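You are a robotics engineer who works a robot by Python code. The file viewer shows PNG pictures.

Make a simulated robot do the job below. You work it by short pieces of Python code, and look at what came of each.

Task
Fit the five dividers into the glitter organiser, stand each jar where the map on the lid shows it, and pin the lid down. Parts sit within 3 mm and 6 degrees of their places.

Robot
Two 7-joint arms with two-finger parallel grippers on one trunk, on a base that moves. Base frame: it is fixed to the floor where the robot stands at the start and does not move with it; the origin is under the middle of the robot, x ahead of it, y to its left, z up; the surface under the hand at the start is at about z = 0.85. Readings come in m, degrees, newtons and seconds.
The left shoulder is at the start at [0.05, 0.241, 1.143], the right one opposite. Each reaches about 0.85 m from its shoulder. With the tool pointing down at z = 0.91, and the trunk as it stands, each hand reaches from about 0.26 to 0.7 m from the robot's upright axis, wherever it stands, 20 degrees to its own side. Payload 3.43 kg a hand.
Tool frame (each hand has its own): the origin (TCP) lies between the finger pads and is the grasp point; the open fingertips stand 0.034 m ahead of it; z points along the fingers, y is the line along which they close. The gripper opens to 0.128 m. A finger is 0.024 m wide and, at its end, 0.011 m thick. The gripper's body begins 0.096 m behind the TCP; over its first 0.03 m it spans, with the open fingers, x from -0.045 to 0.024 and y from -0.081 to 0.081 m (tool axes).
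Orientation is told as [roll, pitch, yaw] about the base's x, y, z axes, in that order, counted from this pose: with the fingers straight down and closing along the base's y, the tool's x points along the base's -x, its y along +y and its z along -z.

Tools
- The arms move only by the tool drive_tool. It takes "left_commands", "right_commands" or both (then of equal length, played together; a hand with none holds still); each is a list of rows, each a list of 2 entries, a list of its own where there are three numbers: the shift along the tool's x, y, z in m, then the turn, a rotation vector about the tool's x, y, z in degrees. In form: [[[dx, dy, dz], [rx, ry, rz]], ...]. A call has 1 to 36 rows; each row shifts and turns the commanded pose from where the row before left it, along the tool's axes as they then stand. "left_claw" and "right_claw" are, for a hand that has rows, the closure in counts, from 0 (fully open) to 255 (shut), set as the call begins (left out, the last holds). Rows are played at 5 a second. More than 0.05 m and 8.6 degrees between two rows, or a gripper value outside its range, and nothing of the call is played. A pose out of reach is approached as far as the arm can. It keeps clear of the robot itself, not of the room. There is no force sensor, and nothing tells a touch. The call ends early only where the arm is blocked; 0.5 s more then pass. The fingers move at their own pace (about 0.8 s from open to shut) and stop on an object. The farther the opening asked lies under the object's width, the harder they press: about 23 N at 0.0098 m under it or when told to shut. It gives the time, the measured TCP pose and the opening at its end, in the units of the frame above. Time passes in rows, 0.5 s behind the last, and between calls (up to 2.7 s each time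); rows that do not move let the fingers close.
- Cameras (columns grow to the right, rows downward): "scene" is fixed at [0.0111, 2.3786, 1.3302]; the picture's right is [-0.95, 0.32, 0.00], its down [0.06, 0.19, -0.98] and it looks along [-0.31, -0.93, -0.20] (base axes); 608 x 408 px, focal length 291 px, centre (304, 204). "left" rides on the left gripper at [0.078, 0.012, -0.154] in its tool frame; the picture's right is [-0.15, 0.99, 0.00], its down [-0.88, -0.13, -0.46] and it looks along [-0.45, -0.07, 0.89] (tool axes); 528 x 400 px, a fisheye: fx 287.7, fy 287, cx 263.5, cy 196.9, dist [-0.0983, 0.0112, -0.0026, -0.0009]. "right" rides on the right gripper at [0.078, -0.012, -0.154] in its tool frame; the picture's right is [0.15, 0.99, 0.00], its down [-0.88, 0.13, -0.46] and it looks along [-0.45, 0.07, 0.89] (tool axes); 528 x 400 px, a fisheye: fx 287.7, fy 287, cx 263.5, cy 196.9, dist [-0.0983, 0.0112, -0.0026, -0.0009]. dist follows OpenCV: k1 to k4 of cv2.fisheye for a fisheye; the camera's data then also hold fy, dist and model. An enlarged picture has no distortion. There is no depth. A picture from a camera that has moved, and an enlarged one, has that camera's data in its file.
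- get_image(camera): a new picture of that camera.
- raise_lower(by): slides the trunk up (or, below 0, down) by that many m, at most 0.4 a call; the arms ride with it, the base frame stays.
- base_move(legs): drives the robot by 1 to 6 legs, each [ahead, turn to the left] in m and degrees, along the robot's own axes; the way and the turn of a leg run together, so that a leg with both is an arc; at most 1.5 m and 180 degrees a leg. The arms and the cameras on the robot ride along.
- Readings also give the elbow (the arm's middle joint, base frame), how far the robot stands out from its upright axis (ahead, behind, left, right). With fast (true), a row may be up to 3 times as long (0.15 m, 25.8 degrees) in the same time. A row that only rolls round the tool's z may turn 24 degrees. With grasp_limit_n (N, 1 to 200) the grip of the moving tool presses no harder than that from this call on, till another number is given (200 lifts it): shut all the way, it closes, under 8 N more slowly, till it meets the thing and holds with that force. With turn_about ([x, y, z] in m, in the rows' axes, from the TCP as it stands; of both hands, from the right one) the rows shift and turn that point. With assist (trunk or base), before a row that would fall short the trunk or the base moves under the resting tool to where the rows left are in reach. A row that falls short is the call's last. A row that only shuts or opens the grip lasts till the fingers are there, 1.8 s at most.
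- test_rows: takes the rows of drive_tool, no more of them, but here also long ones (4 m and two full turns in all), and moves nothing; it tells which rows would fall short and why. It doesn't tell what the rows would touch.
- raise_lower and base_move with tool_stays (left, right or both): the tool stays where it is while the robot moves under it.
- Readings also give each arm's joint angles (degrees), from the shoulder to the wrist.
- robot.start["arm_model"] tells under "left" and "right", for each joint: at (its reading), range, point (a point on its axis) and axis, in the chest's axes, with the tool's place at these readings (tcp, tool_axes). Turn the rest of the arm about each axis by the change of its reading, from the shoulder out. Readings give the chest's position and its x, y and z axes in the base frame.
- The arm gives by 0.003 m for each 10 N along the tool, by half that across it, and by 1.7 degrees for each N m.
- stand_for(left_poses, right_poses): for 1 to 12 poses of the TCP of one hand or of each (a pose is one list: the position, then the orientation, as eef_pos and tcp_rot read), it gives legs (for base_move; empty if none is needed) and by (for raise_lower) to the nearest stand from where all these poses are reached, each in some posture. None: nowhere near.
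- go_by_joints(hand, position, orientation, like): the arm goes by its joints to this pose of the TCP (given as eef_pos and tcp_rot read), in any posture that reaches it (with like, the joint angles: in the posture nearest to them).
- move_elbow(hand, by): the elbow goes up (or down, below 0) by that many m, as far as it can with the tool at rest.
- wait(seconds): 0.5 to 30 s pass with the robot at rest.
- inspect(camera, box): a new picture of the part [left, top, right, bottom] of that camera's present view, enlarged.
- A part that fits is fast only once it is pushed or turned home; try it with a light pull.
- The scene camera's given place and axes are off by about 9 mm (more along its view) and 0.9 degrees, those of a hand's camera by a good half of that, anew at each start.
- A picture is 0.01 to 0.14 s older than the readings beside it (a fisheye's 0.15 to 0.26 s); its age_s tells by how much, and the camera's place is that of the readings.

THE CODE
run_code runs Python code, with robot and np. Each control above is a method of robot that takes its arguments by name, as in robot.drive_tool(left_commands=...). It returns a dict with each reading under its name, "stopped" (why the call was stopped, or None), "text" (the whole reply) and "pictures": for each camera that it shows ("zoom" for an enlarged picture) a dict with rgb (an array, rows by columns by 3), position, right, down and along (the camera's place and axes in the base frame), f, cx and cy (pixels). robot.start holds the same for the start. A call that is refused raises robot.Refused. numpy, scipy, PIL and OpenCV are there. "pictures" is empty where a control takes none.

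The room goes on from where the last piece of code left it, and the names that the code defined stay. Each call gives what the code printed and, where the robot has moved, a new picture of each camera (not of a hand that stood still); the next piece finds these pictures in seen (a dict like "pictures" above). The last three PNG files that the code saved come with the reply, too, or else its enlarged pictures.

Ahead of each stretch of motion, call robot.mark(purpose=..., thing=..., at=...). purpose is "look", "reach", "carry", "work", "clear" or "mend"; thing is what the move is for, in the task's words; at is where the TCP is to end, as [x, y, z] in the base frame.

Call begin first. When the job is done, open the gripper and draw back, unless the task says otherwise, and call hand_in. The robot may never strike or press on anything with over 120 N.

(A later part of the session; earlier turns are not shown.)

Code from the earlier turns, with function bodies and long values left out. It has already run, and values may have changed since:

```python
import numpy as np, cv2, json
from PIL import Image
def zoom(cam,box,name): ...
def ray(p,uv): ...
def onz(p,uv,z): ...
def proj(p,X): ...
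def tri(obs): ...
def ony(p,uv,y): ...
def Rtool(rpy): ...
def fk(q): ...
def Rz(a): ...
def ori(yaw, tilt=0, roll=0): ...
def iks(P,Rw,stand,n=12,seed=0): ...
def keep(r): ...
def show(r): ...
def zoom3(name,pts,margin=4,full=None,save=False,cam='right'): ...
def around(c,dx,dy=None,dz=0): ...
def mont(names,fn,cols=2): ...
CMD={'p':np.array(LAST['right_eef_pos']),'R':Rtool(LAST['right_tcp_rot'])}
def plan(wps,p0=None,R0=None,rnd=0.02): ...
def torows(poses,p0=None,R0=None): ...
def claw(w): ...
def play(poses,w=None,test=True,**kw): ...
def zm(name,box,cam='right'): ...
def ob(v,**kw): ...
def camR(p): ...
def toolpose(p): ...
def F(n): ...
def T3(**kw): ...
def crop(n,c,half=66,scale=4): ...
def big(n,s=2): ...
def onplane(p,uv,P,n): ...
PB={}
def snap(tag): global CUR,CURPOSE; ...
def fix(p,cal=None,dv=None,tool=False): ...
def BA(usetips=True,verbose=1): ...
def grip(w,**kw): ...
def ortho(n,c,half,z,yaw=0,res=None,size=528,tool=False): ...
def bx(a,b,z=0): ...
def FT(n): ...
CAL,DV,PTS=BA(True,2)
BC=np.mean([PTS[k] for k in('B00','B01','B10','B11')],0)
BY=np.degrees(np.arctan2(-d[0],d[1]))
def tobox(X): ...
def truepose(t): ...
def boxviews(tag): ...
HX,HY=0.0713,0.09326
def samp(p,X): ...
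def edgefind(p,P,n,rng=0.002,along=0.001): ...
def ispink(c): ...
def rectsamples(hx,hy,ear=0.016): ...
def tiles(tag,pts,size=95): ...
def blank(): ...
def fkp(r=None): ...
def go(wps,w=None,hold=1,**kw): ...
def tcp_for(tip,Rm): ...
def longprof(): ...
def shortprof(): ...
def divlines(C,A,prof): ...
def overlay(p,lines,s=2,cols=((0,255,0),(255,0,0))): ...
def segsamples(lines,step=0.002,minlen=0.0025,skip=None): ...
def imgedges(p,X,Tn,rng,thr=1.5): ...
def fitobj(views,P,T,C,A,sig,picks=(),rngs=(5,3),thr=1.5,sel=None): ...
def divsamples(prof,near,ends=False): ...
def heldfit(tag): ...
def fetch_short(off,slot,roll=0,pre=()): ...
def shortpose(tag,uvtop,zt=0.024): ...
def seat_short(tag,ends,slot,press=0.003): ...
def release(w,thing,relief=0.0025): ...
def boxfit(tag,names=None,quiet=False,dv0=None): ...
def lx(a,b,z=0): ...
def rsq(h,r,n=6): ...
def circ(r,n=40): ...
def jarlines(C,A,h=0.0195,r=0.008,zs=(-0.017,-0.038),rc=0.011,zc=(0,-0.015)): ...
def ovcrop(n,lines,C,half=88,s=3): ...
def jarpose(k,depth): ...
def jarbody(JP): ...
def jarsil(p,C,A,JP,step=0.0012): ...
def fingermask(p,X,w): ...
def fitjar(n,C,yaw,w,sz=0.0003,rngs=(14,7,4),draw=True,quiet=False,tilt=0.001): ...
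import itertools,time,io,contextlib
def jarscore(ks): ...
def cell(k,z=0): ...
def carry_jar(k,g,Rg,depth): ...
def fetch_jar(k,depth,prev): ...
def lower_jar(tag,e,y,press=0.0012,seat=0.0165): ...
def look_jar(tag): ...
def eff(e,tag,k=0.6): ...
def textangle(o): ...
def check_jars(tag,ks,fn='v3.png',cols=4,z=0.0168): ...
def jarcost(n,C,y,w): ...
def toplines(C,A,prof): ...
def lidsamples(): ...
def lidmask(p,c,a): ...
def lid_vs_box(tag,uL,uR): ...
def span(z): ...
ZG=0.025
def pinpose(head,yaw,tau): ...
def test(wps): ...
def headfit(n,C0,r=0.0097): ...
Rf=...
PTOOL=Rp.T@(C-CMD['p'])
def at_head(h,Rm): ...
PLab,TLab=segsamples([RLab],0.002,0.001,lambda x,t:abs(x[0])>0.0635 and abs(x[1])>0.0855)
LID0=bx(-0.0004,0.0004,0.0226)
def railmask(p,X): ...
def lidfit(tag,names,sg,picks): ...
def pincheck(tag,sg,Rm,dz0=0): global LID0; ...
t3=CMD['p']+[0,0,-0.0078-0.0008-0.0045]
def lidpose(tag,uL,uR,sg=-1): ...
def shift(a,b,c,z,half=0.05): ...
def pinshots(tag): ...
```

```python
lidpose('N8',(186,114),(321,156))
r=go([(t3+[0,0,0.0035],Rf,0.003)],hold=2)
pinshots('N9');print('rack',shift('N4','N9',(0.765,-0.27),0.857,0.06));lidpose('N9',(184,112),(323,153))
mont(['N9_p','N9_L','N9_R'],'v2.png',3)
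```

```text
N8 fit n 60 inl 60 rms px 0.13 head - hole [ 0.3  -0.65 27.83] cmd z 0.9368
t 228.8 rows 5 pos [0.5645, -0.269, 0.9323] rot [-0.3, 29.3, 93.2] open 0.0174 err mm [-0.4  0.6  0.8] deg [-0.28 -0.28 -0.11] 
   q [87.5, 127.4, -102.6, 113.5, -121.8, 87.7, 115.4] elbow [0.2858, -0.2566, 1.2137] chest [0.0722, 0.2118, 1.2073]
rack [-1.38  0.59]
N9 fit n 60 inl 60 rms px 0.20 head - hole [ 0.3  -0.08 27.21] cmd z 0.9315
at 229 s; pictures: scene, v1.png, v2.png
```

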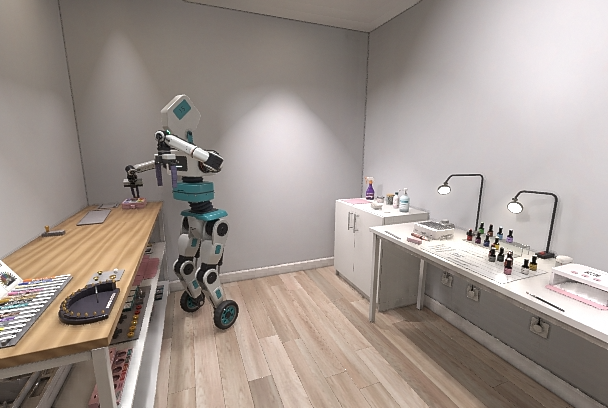

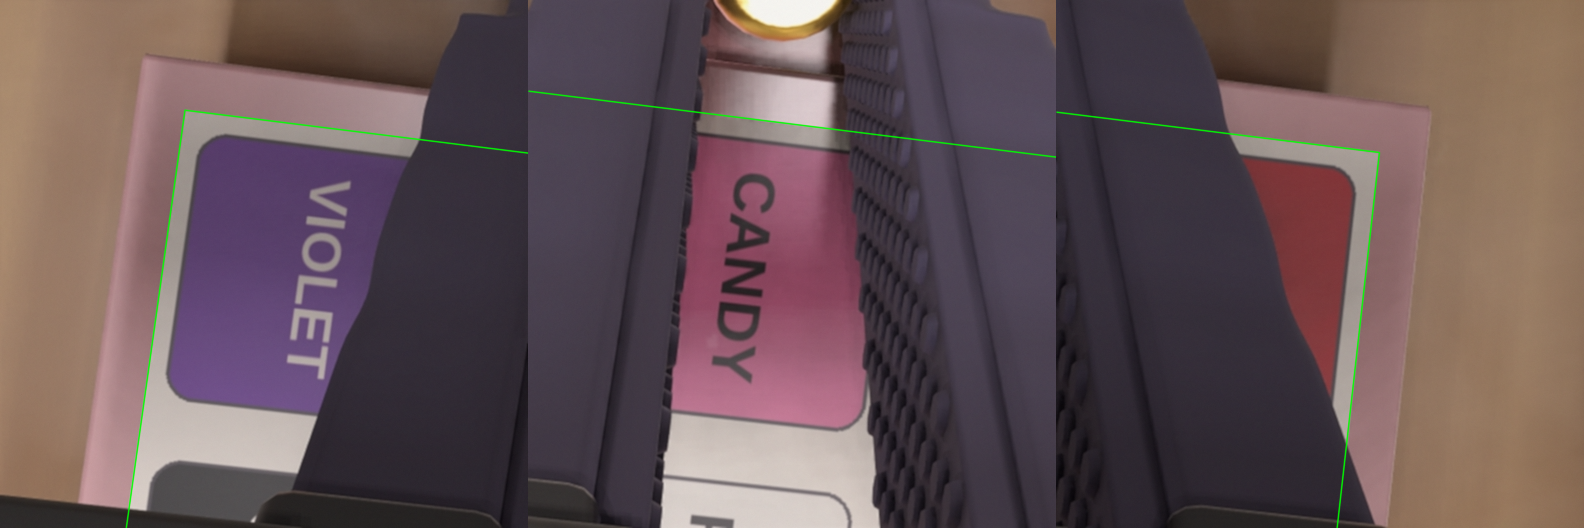

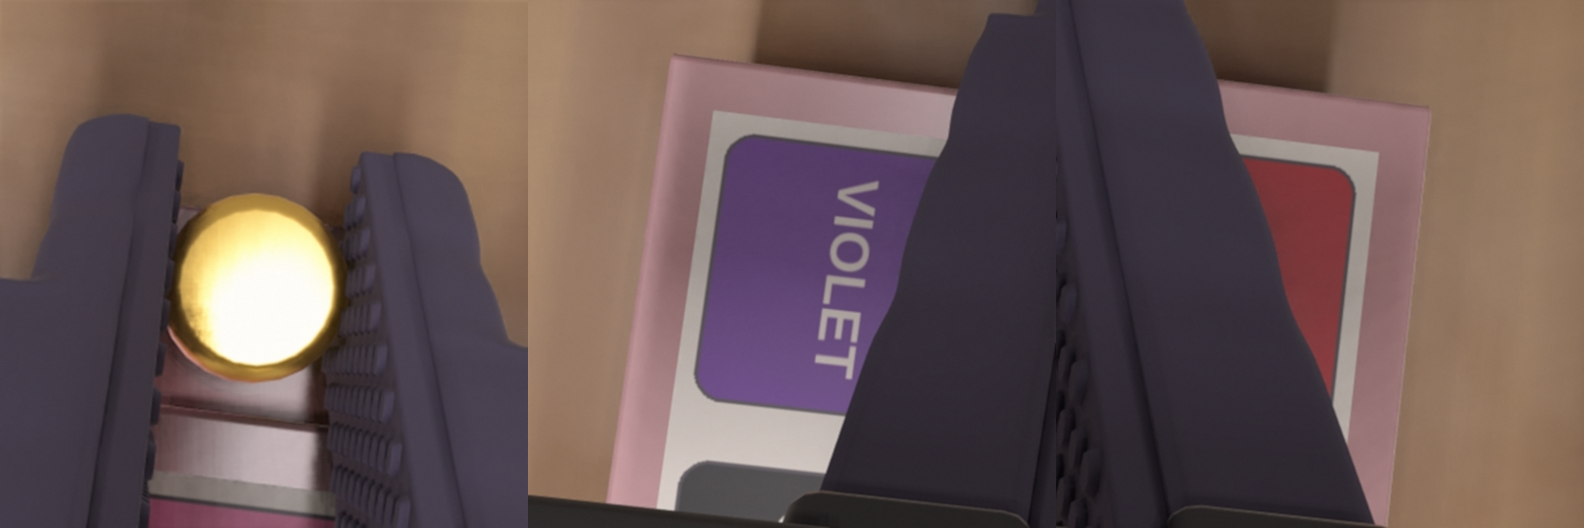

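```python
for tag,uL,uR,bL,bR in[('N5',(200,113),(298,148),(199,63),(290,96)),('N7',(185,113),(322,155),(186,61),(313,99)),('N8',(186,114),(321,156),(186,61),(312,100))]:
    with contextlib.redirect_stdout(io.StringIO()): Hh,A=lidfit(tag,[tag+'_L',tag+'_M',tag+'_R'],-1,[(tag+'_L',(.0647,-.0867,0),uL),(tag+'_R',(-.0647,-.0867,0),uR)])
    ztop=Hh[2]+0.0186;zs=ztop-np.linspace(0.015,0.032,171)
    sp_=[np.linalg.norm(onz(F(tag+'_L'),bL,z)-onz(F(tag+'_R'),bR,z)) for z in zs]
    print(tag,'ledge lies %.1f mm under the lid top'%((ztop-zs[np.argmin(abs(np.array(sp_)-2*HX))])*1000))
blank()
```

```text
N5 ledge lies 22.4 mm under the lid top
N7 ledge lies 22.4 mm under the lid top
N8 ledge lies 22.3 mm under the lid top
at 229 s; pictures: v1.png, x.png
```

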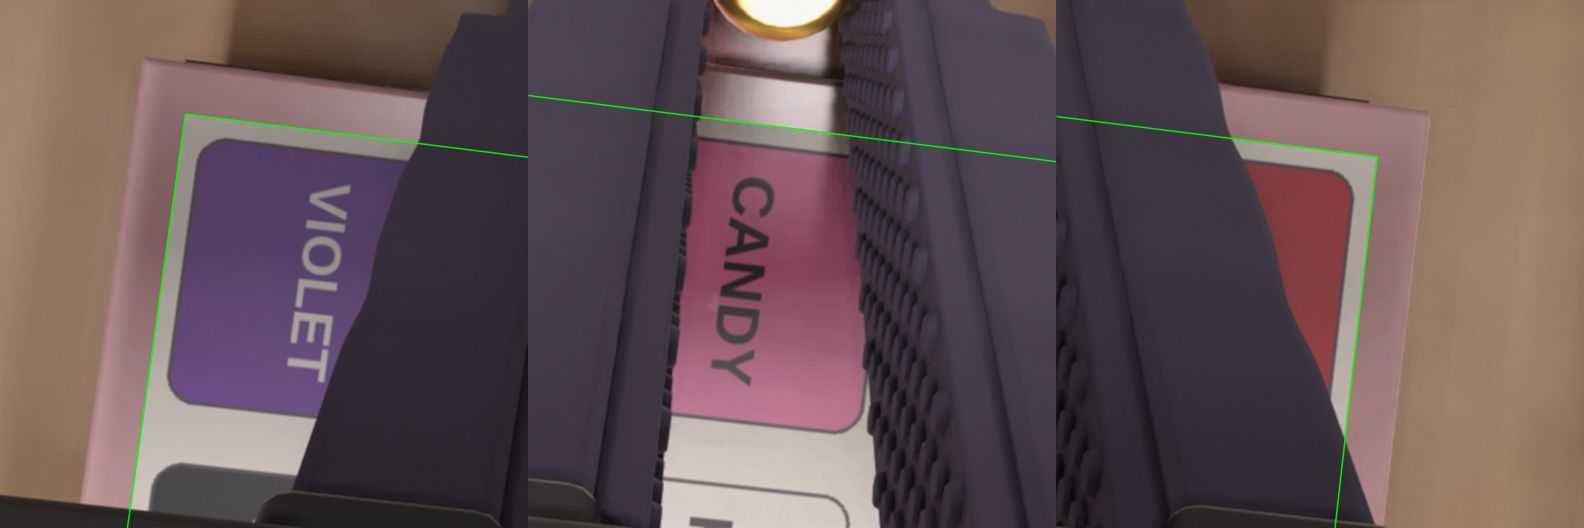

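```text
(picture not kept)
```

```python
release(0.031,'pin',0.001)
H2c=np.array([0.8322,0.5270,0.8988]);gp,Rp=pinpose(H2c,-140,36);p0=CMD['p'].copy();R0=CMD['R'].copy()
robot.mark(purpose='reach',thing='pin',at=list(gp))
r=go([(p0+[0,0,0.025],R0,0.014),(p0+[0.003,0.025,0.052],R0,0.03),(np.array([0.66,0.12,0.985]),ori(-205,-32),0.048),(gp+[-0.018,-0.035,0.05],Rp,0.048),(gp+[-0.001,0,0.025],Rp,0.022),(gp,Rp,0.009)],hold=2)
snap('M1');DV['M1']=np.zeros(6);zoom3('M1_p',around(H2c,0.018,0.018,0.008),2,full=fix(CUR));zoom3('M1_b',around((0.806,0.524,0.88),0.05,0.025,0.015),2,full=fix(CUR));mont(['M1_p','M1_b'],'v1.png')
```

```text
t 229.7 rows 3 pos [0.5643, -0.2672, 0.9309] rot [0.1, 28.8, 93.4] open 0.0314 err mm [-0.6  2.4 -1.6] deg [ 0.19  0.1  -0.1 ] 
   q [87.6, 127.3, -102.5, 113.1, -121.1, 87.7, 114.8] elbow [0.2858, -0.2566, 1.2137] chest [0.0725, 0.2118, 1.2072]
t 235.4 rows 28 pos [0.8211, 0.5175, 0.9175] rot [0.0, 36.1, -140.3] open 0.0314 err mm [ 0.2 -0.1 -1.5] deg [ 0.06 -0.08 -0.3 ] 
   q [79.9, 14.5, -88.3, 32.5, -107.8, 47.3, 22.6] elbow [0.5348, 0.1901, 1.155] chest [0.0725, 0.2118, 1.2076]
at 235 s; pictures: scene, right, v1.png
```

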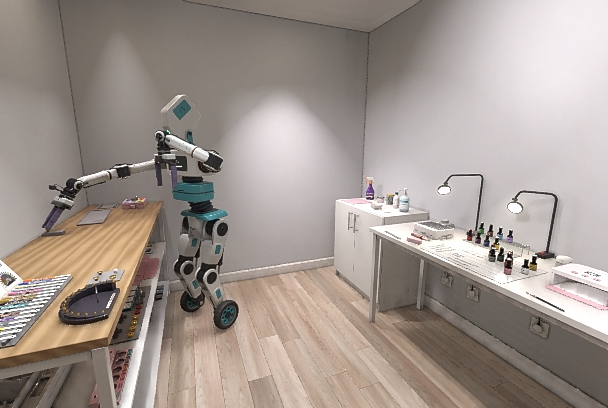

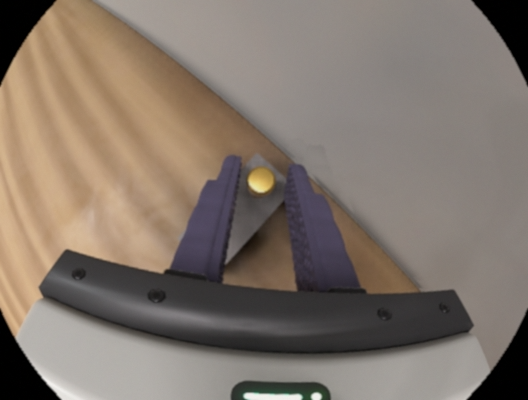

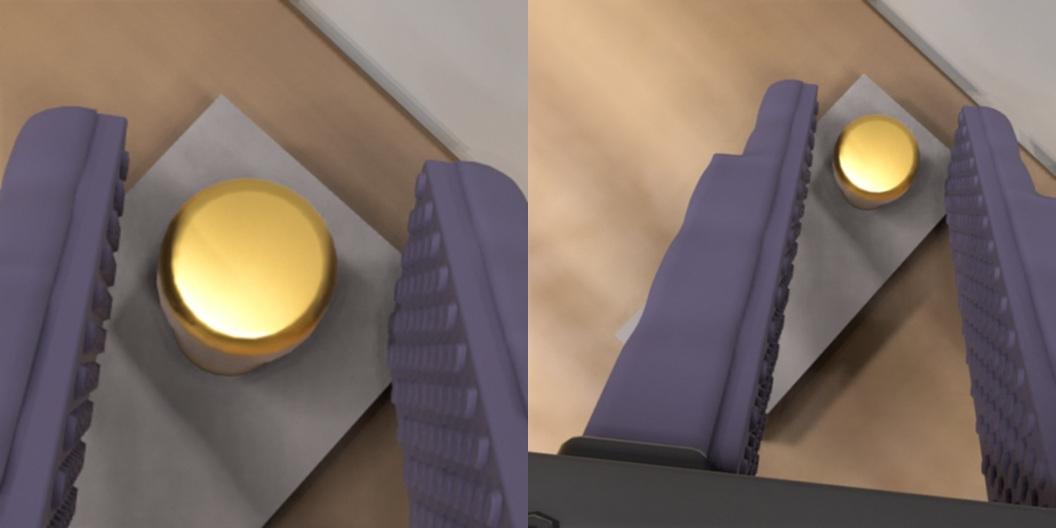

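```python
C=onz(F('M1_p'),(247,271),0.8988);t=Rp.T@(C-gp);print('in tool',t*1000)
gp=gp+Rp[:,1]*t[1]*0.9
r=play([(gp,Rp)]*2,test=False)
r=grip(0)
snap('M2');DV['M2']=np.zeros(6);zm('M2_p',[235,150,295,215])
Rn=ori(-90+BY,-36);hole=bx(0,0.1065,0.004)
robot.mark(purpose='carry',thing='pin',at=list(hole+[0,0,0.0285]-Rn[:,2]*ZG))
r=go([(gp+[0,0,0.018],Rp,0.006),(gp+[0,0,0.03],Rp,0.012)],hold=2)
snap('M3');DV['M3']=np.zeros(6);zm('M3_p',[235,150,295,215]);mont(['M2_p','M3_p'],'v1.png')
S_=robot.inspect(camera='scene',box=[30,205,70,240])['pictures']['zoom'];Image.fromarray(S_['rgb']).save('v2.png')
```

```text
in tool [-0.313  -1.6139 24.7726]
t 235.9 rows 2 pos [0.8205, 0.5192, 0.9186] rot [0.0, 36.1, -140.3] open 0.0314 err mm [ 0.5  0.5 -0.4] deg [ 0.06 -0.08 -0.3 ] 
   q [80.0, 14.2, -88.3, 32.2, -107.8, 47.3, 22.6] elbow [0.5361, 0.1929, 1.1583] chest [0.0725, 0.2119, 1.2076]
t 236.9 rows 1 pos [0.8185, 0.5181, 0.9173] rot [0.0, 36.1, -140.3] open 0.0172 err mm [-1.5 -0.6 -1.7] deg [ 0.06 -0.08 -0.3 ] 
   q [80.0, 14.4, -88.4, 32.7, -108.0, 47.3, 23.0] elbow [0.5337, 0.1939, 1.1551] chest [0.0725, 0.2118, 1.2076]
t 238.6 rows 8 pos [0.8182, 0.5191, 0.9481] rot [0.0, 36.1, -140.3] open 0.0172 err mm [-1.8  0.4 -0.9] deg [ 0.06 -0.08 -0.3 ] 
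   q [82.8, 16.1, -88.2, 36.2, -108.0, 50.6, 24.3] elbow [0.5409, 0.1883, 1.1713] chest [0.0725, 0.2118, 1.2076]
at 239 s; pictures: scene, right, v1.png, v2.png
```

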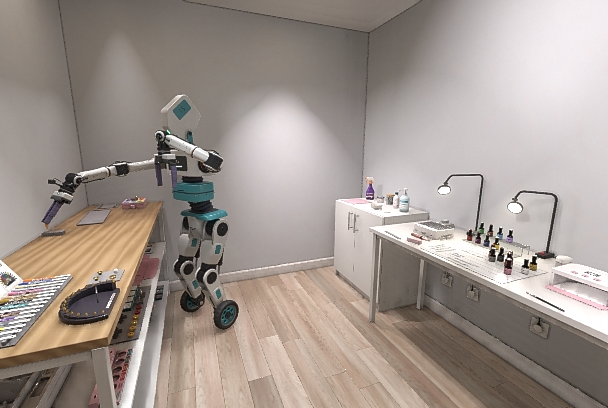

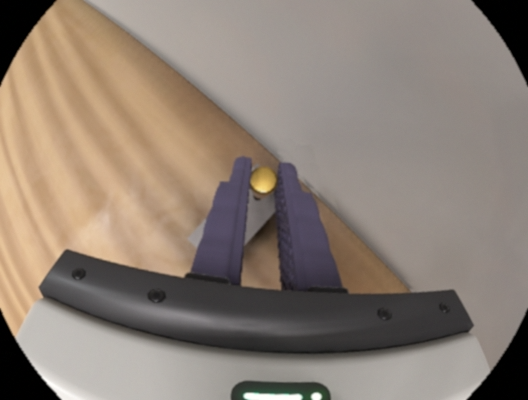

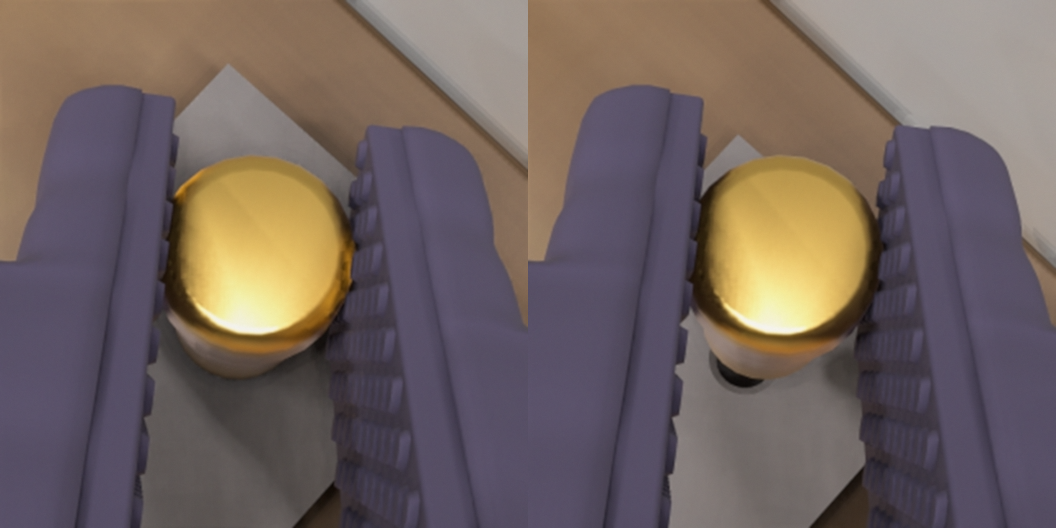

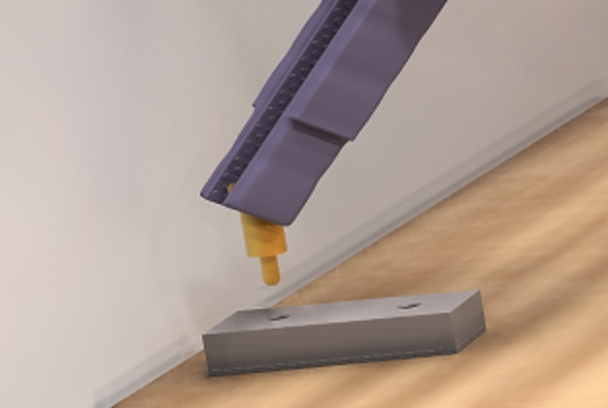

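```python
C=onz(F('M3_p'),(256,255),gp[2]+0.03+(Rp@t)[2]);PTOOL=Rp.T@(C-CMD['p']);print(PTOOL*1000)
hh=hole+[0,0,0.0285+0.0145+0.006];h0=CMD['p']+Rp@PTOOL
r=go([at_head(h0+[-0.02,-0.03,0.025],ori(-138,-36))+(0.035,),at_head([hh[0]+0.008,hh[1]+0.035,0.958],Rn)+(0.048,),at_head(hh+[0,0.002,0.016],Rn)+(0.022,),at_head(hh,Rn)+(0.009,)],hold=3)
pinshots('M4');mont(['M4_p','M4_L','M4_R'],'v2.png',3)
```

```text
[ 0.2393  0.0559 25.1739]
t 242.9 rows 21 pos [0.5529, -0.0845, 0.9516] rot [-0.1, 36.1, -86.7] open 0.0172 err mm [-1.2 -0.9 -1.4] deg [ 0.1   0.09 -0.09] 
   q [88.7, 130.1, -101.7, 102.7, -54.9, 75.4, -91.4] elbow [0.2686, -0.258, 1.2093] chest [0.0725, 0.2117, 1.2072]
at 243 s; pictures: scene, right, v2.png
```

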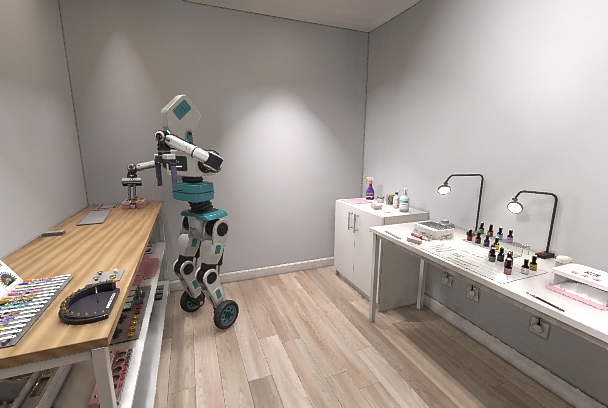

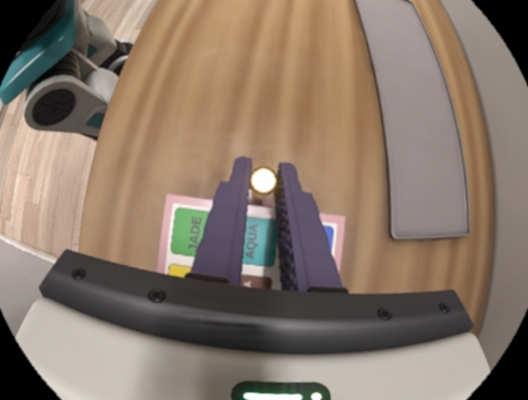

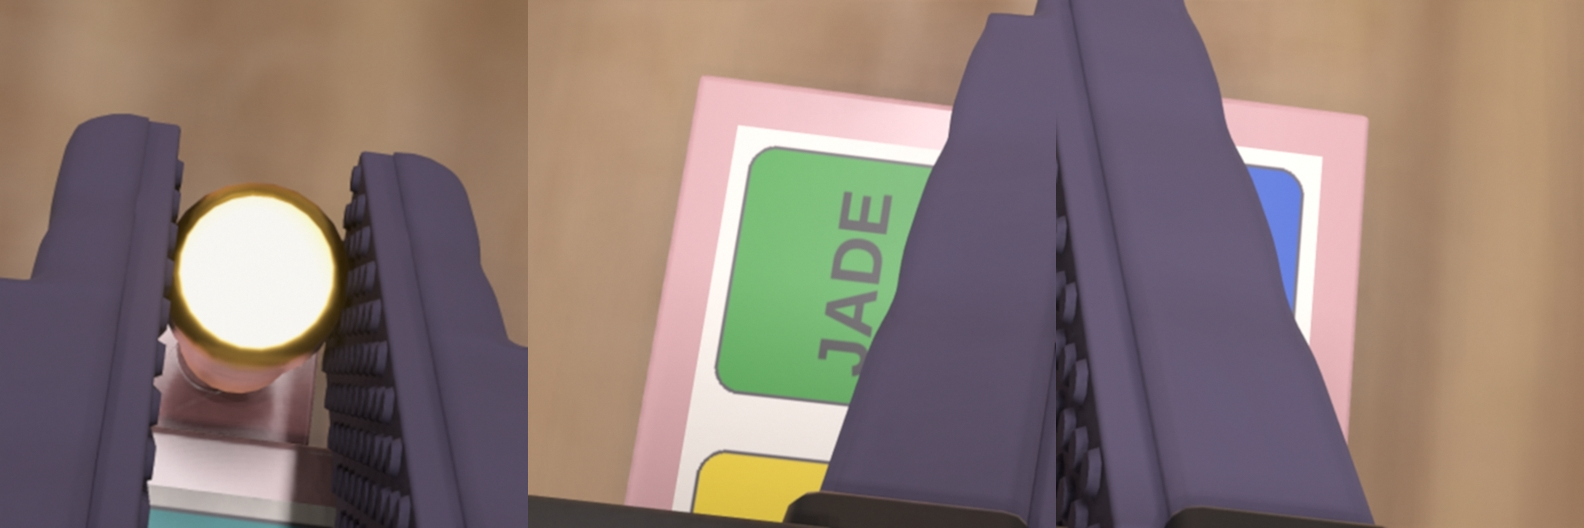

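```python
def lidpose(tag,uL,uR,sg):
    with contextlib.redirect_stdout(io.StringIO()) as o:
        Hh,A=lidfit(tag,[tag+'_L',tag+'_M',tag+'_R'],sg,[(tag+'_L',(-sg*.0647,sg*.0867,0),uL),(tag+'_R',(sg*.0647,sg*.0867,0),uR)])
    head=PB[tag][0]+DV[tag][:3]+PB[tag][1]@PTOOL;d=Rz(BY).T@(head-Hh)
    print(tag,o.getvalue().split(' d mm')[0],'head - hole',np.round(d*1000,2),'cmd z %.4f'%PB[tag][0][2]);return d
d=lidpose('M4',(209,125),(266,157),1)
head=CMD['p']+Rn@PTOOL;ds=onz(F('M4_p'),(256,275.5),head[2])-head;print('head seen',ds*1000)
d=d+Rz(BY).T@ds*0.5
if np.abs(d[:2]).max()<0.003 and abs(d[2]-0.049)<0.003:
    t2=CMD['p']-Rz(BY)@np.array([d[0],d[1],0])
    r=go([(t2-[0,0,0.003],Rn,0.004),(t2-[0,0,d[2]-0.0355],Rn,0.0035)],hold=2)
    pinshots('M5');mont(['M5_p','M5_L','M5_R'],'v2.png',3)
```

```text
M4 fit n 54 inl 54 rms px 0.12 head - hole [ 0.56  0.24 48.57] cmd z 0.9530
head seen [ 0.0334 -0.2157  0.    ]
t 244.4 rows 7 pos [0.5521, -0.0823, 0.9404] rot [0.0, 36.2, -86.6] open 0.0172 err mm [-1.4  1.5  0.5] deg [ 0.2   0.01 -0.05] 
   q [89.1, 129.8, -104.0, 102.3, -55.1, 73.9, -92.6] elbow [0.2713, -0.2563, 1.2063] chest [0.0722, 0.2119, 1.2073]
at 244 s; pictures: scene, right, v1.png, v2.png
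```

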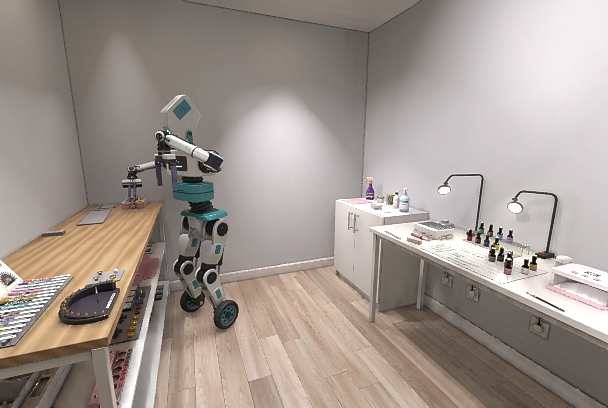

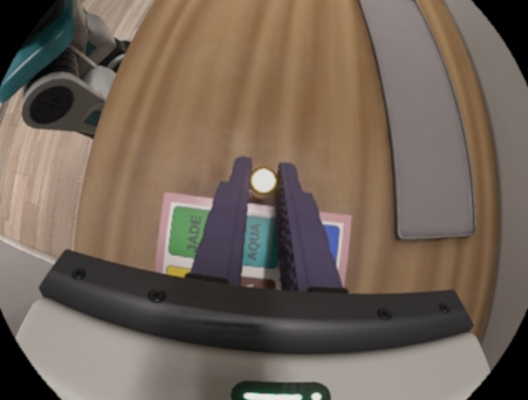

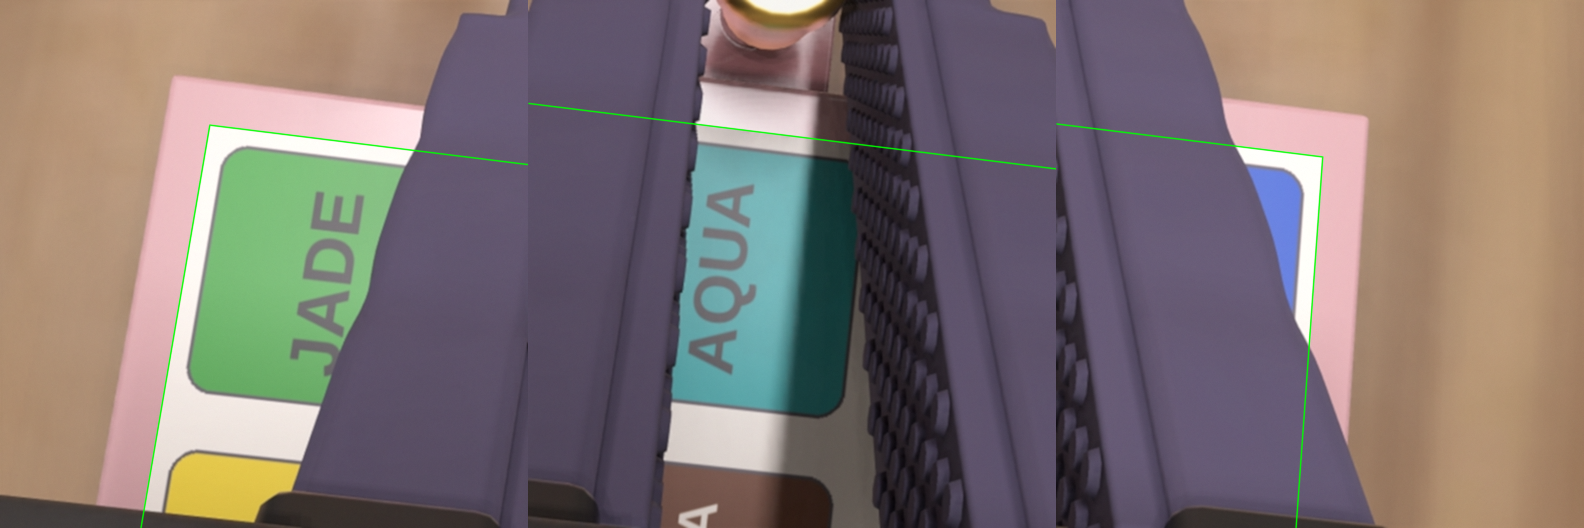

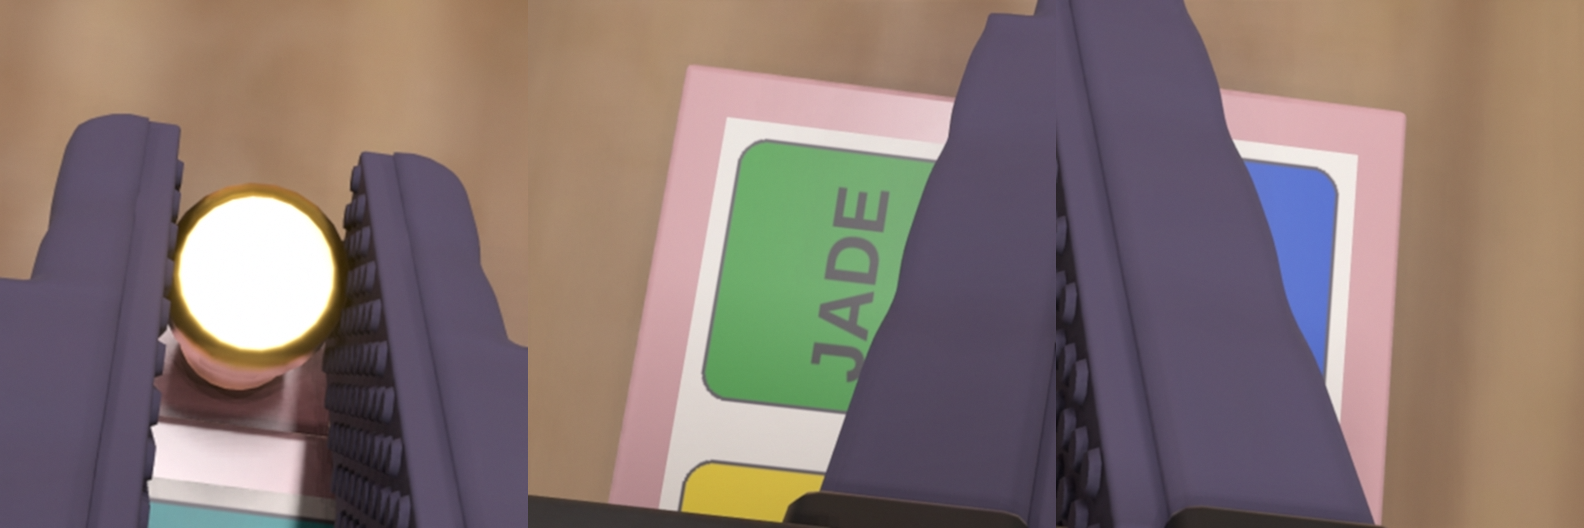

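```python
d=lidpose('M5',(199,117),(302,155),1)
if d[2]<0.0378:
    t3=CMD['p']-Rz(BY)@np.array([d[0],d[1],0])*0.5+[0,0,-0.0131]
    robot.mark(purpose='work',thing='pin',at=list(t3))
    r=go([(t3,Rn,0.003)],hold=2)
    pinshots('M6');mont(['M6_p','M6_L','M6_R'],'v2.png',3)
```

```text
M5 fit n 60 inl 60 rms px 0.11 head - hole [-0.55  0.46 37.35] cmd z 0.9399
t 246.1 rows 8 pos [0.5526, -0.0826, 0.93] rot [0.3, 36.4, -86.6] open 0.0172 err mm [-1.2  1.4  3.2] deg [ 0.41 -0.22 -0.23] 
   q [89.6, 129.1, -106.2, 101.3, -54.8, 72.6, -94.1] elbow [0.2744, -0.2572, 1.2038] chest [0.0721, 0.2118, 1.2077]
at 246 s; pictures: scene, right, v1.png, v2.png
```

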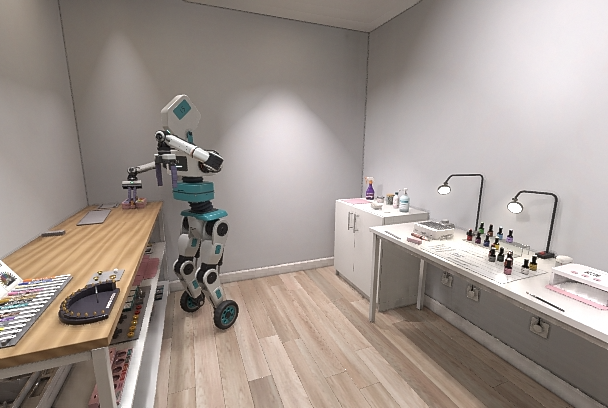

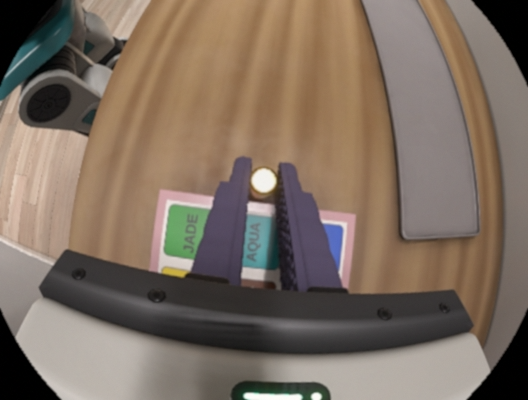

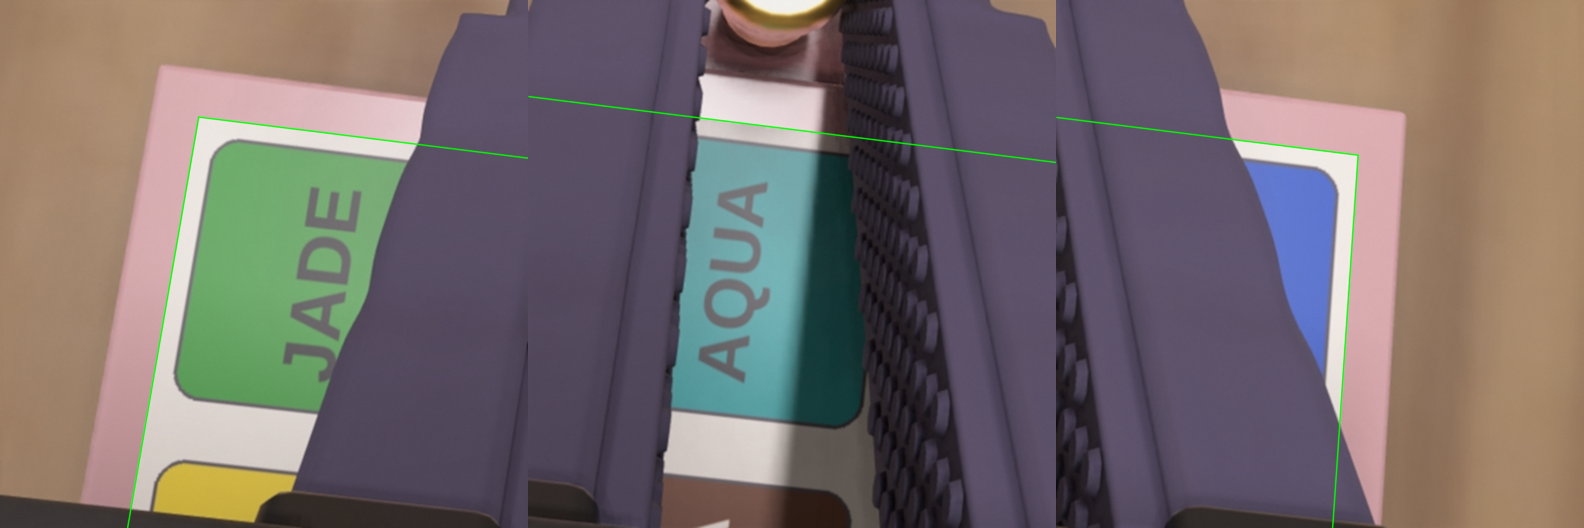

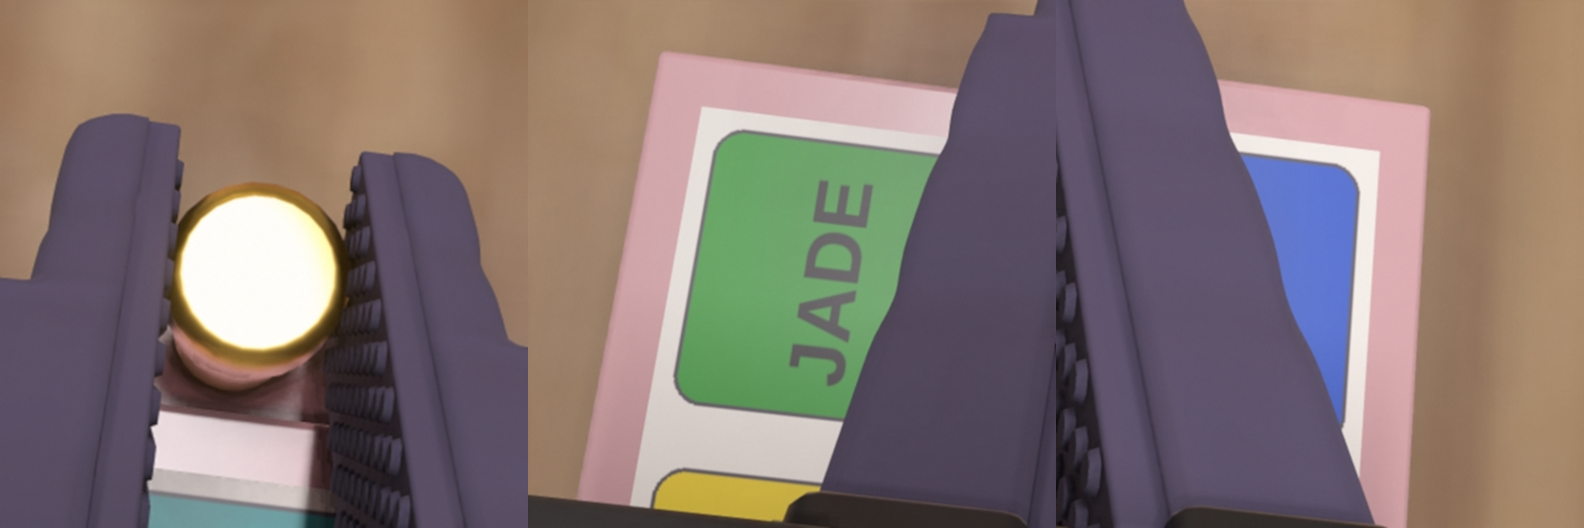

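```python
d6=lidpose('M6',(174,106),(324,151),1)
if d6[2]<0.0292:
    r=go([(t3+[0,0,0.0085],Rn,0.003)],hold=3)
    pinshots('M7');mont(['M7_p','M7_L','M7_R'],'v2.png',3)
```

```text
M6 fit n 66 inl 66 rms px 0.23 head - hole [ 0.29  0.62 27.1 ] cmd z 0.9268
t 247.6 rows 7 pos [0.5527, -0.0824, 0.9318] rot [-0.1, 36.0, -86.8] open 0.0172 err mm [-1.1  1.6 -3.5] deg [-0.    0.08 -0.2 ] 
   q [89.0, 129.4, -105.2, 101.9, -55.2, 72.8, -93.2] elbow [0.2762, -0.2568, 1.2071] chest [0.0733, 0.2112, 1.2077]
at 248 s; pictures: scene, v1.png, v2.png
```

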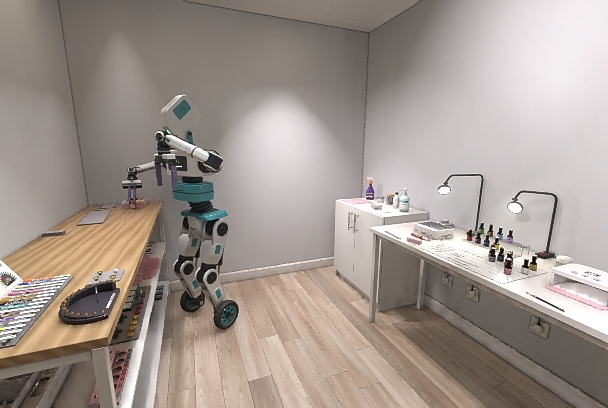

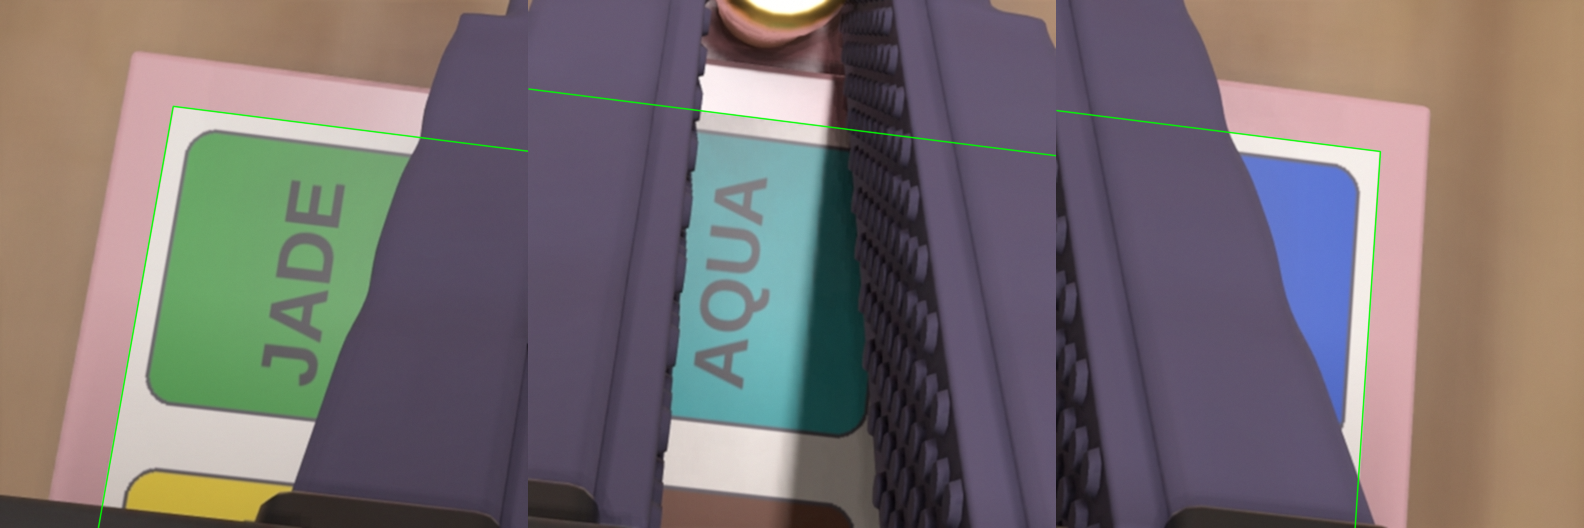

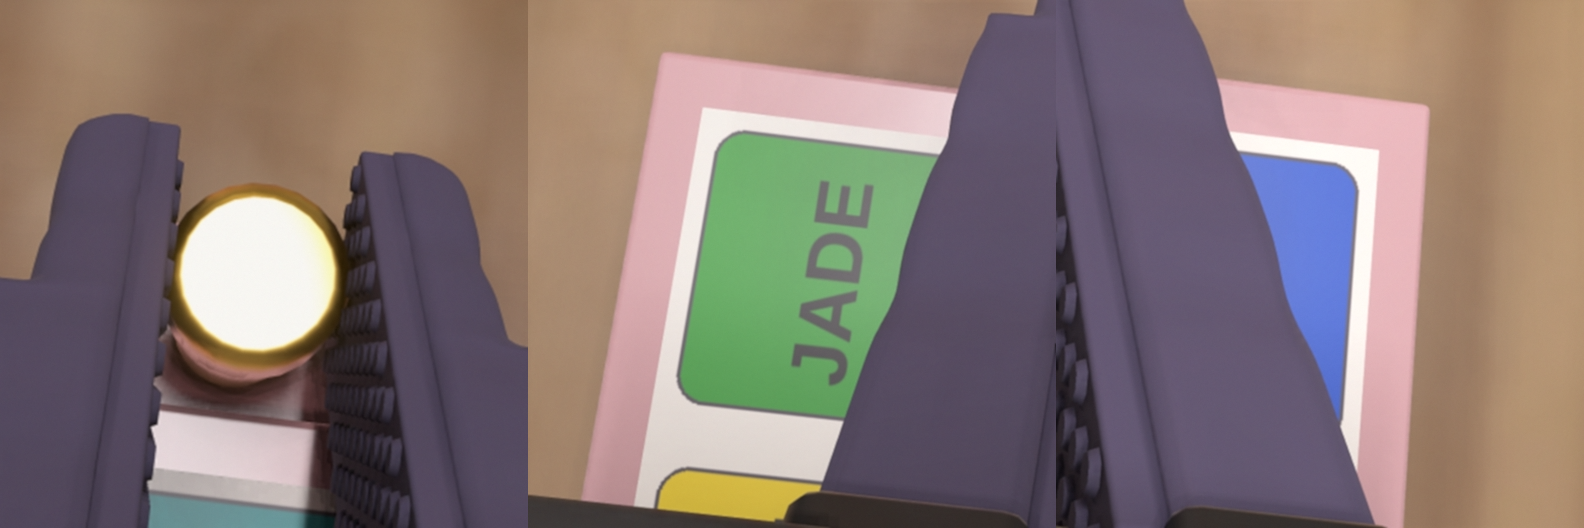

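```python
d7=lidpose('M7',(175,107),(323,150),1)
if d7[2]-d6[2]<0.0012:
    r=go([(t3+[0,0,0.0035],Rn,0.004)],hold=0)
    release(0.031,'pin',0.0005)
    p0=CMD['p'].copy();end=np.array([0.55,-0.06,1.04])
    robot.mark(purpose='clear',thing='pin',at=list(end))
    r=go([(p0+[0,0,0.035],Rn,0.016)],hold=0)
    r=go([(end,ori(-90+BY,0),0.025)],w=0.128,hold=3)
    snap('E0');zoom3('E0_all',around(BC+[0,0,0.015],0.08,0.125,0.025),3,full=fix(CUR));Image.fromarray(big('E0_all')).save('v1.png')
    S_=robot.inspect(camera='scene',box=[112,188,156,220])['pictures']['zoom'];Image.fromarray(S_['rgb']).save('v2.png')
```

```text
M7 fit n 64 inl 64 rms px 0.16 head - hole [ 0.28  0.49 27.82] cmd z 0.9353
t 248.4 rows 3 pos [0.5518, -0.0819, 0.9294] rot [-0.1, 36.1, -86.7] open 0.0172 err mm [-2.   2.1 -0.9] deg [ 0.1   0.09 -0.09] 
   q [89.1, 129.1, -105.8, 101.7, -55.1, 72.4, -93.6] elbow [0.2769, -0.2578, 1.2084] chest [0.0728, 0.2114, 1.2079]
t 249.6 rows 3 pos [0.5536, -0.0839, 0.9286] rot [-0.1, 36.1, -86.7] open 0.0313 err mm [-0.2  0.1 -2.2] deg [ 0.1   0.09 -0.09] 
   q [89.2, 129.1, -106.0, 101.6, -55.1, 72.4, -93.7] elbow [0.2769, -0.2578, 1.2084] chest [0.073, 0.2114, 1.2077]
t 250.8 rows 4 pos [0.5525, -0.0827, 0.9628] rot [0.0, 36.1, -86.7] open 0.0313 err mm [-1.3  1.3 -3. ] deg [ 0.1   0.01 -0.15] 
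   q [86.9, 130.5, -99.0, 103.2, -53.7, 76.3, -90.8] elbow [0.2668, -0.2592, 1.2171] chest [0.073, 0.2114, 1.2077]
t 252.7 rows 9 pos [0.5494, -0.0596, 1.0386] rot [0.3, 0.1, -86.7] open 0.1279 err mm [-0.6  0.4 -1.4] deg [ 0.12 -0.29 -0.15] 
   q [68.8, 124.0, -64.3, 125.2, -76.0, 89.4, -51.2] elbow [0.3127, -0.2452, 1.2709] chest [0.0715, 0.2117, 1.2064]
at 253 s; pictures: scene, right, v1.png, v2.png
```

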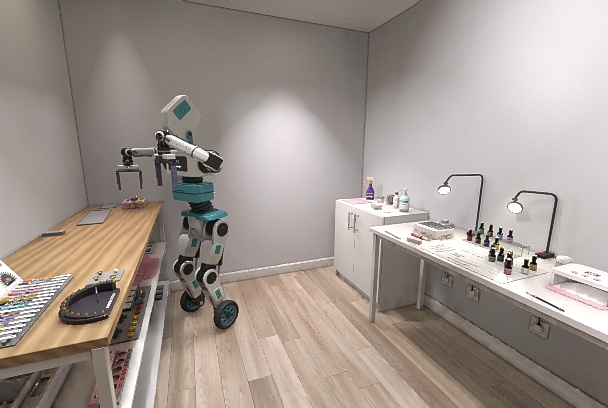

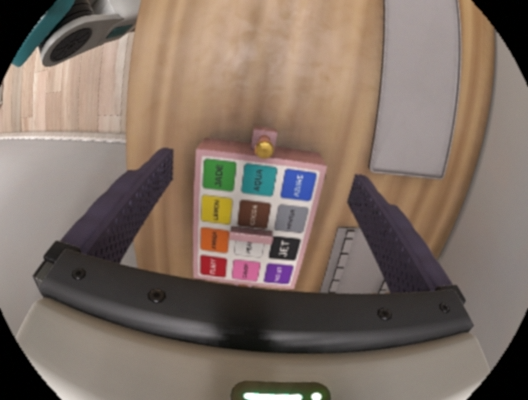

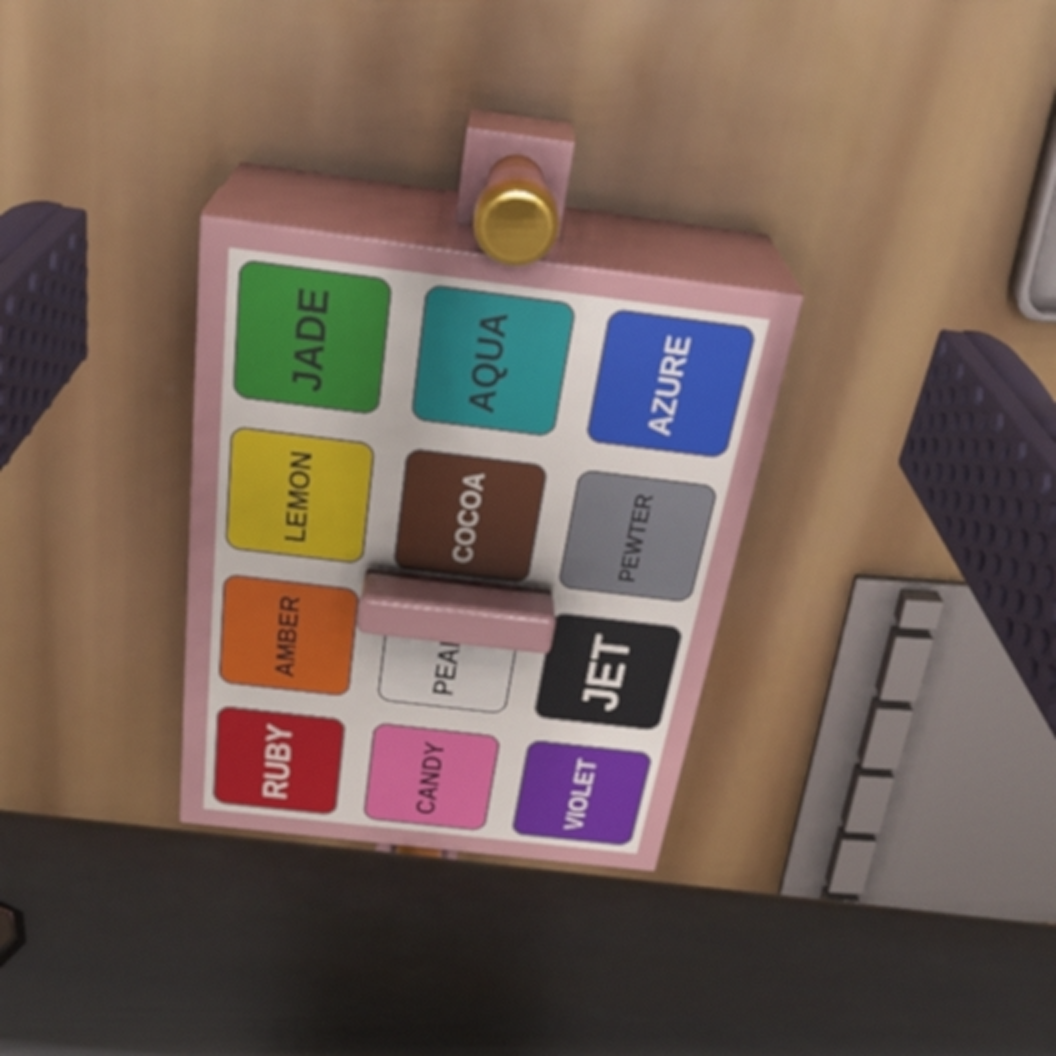

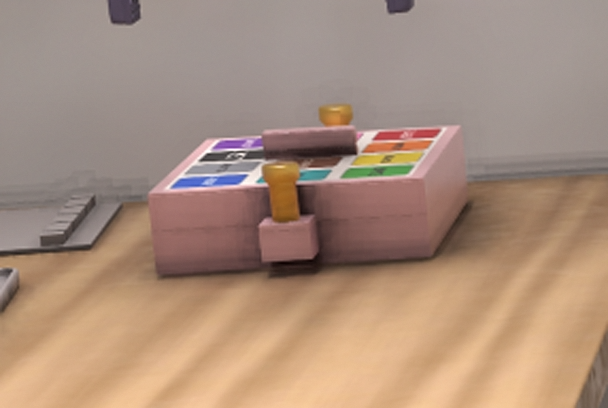

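```python
sc=S_
ref=[(bx(HX,HY,0.0224),(150,193)),(bx(-HX,HY,0.0224),(426,179)),(bx(-HX,-HY,0.0224),(462,125))]
off=np.array([np.array(uv)-proj(sc,X_)[0] for X_,uv in ref]);print('scene offset px',np.round(off,1))
o=off.mean(0);im=cv2.resize(sc['rgb'],None,fx=2,fy=2,interpolation=cv2.INTER_CUBIC)
for sg in(1,-1):
    for z,rr in((0.038,0.0085),(0.004,0.007)):
        if sg<0 and z<0.01: continue
        uv=(proj(sc,bx(0,sg*0.1065,z)+np.c_[circ(rr),np.zeros(40)])+o)*2;cv2.polylines(im,[np.round(uv*16).astype(np.int32)],True,(0,255,0),1,cv2.LINE_AA,4)
Image.fromarray(im).save('v1.png')
DV['E0']=np.zeros(6);p=F('E0_all')
C,A=fitobj([p],PLab,TLab,LID0,Rz(BY),[.003,.003,.003,.003,.003,.005],[(p,(-.0647,.0867,0),(114.5,124)),(p,(.0647,.0867,0),(384.5,160)),(p,(.0647,-.0867,0),(317.5,426.5)),(p,(-.0647,-.0867,0),(102,404))],rngs=(3,2),thr=2)
top=onplane(p,(258,112.5),C+A@[0,0.1065,0],A[:,1]);print('near pin top vs lid top mm',np.round(A.T@(top-C)*1000,1))
```

```text
scene offset px [[-12.2   5.8]
 [ -9.8   9.1]
 [-10.4   6.4]]
fit n 239 inl 234 rms px 0.26 d mm [ 0.4  -0.13 -1.23] +- [0.05 0.09 0.16] deg [0.92 0.14 0.21]
near pin top vs lid top mm [  0.  106.5  15.3]
at 253 s; pictures: v1.png
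```

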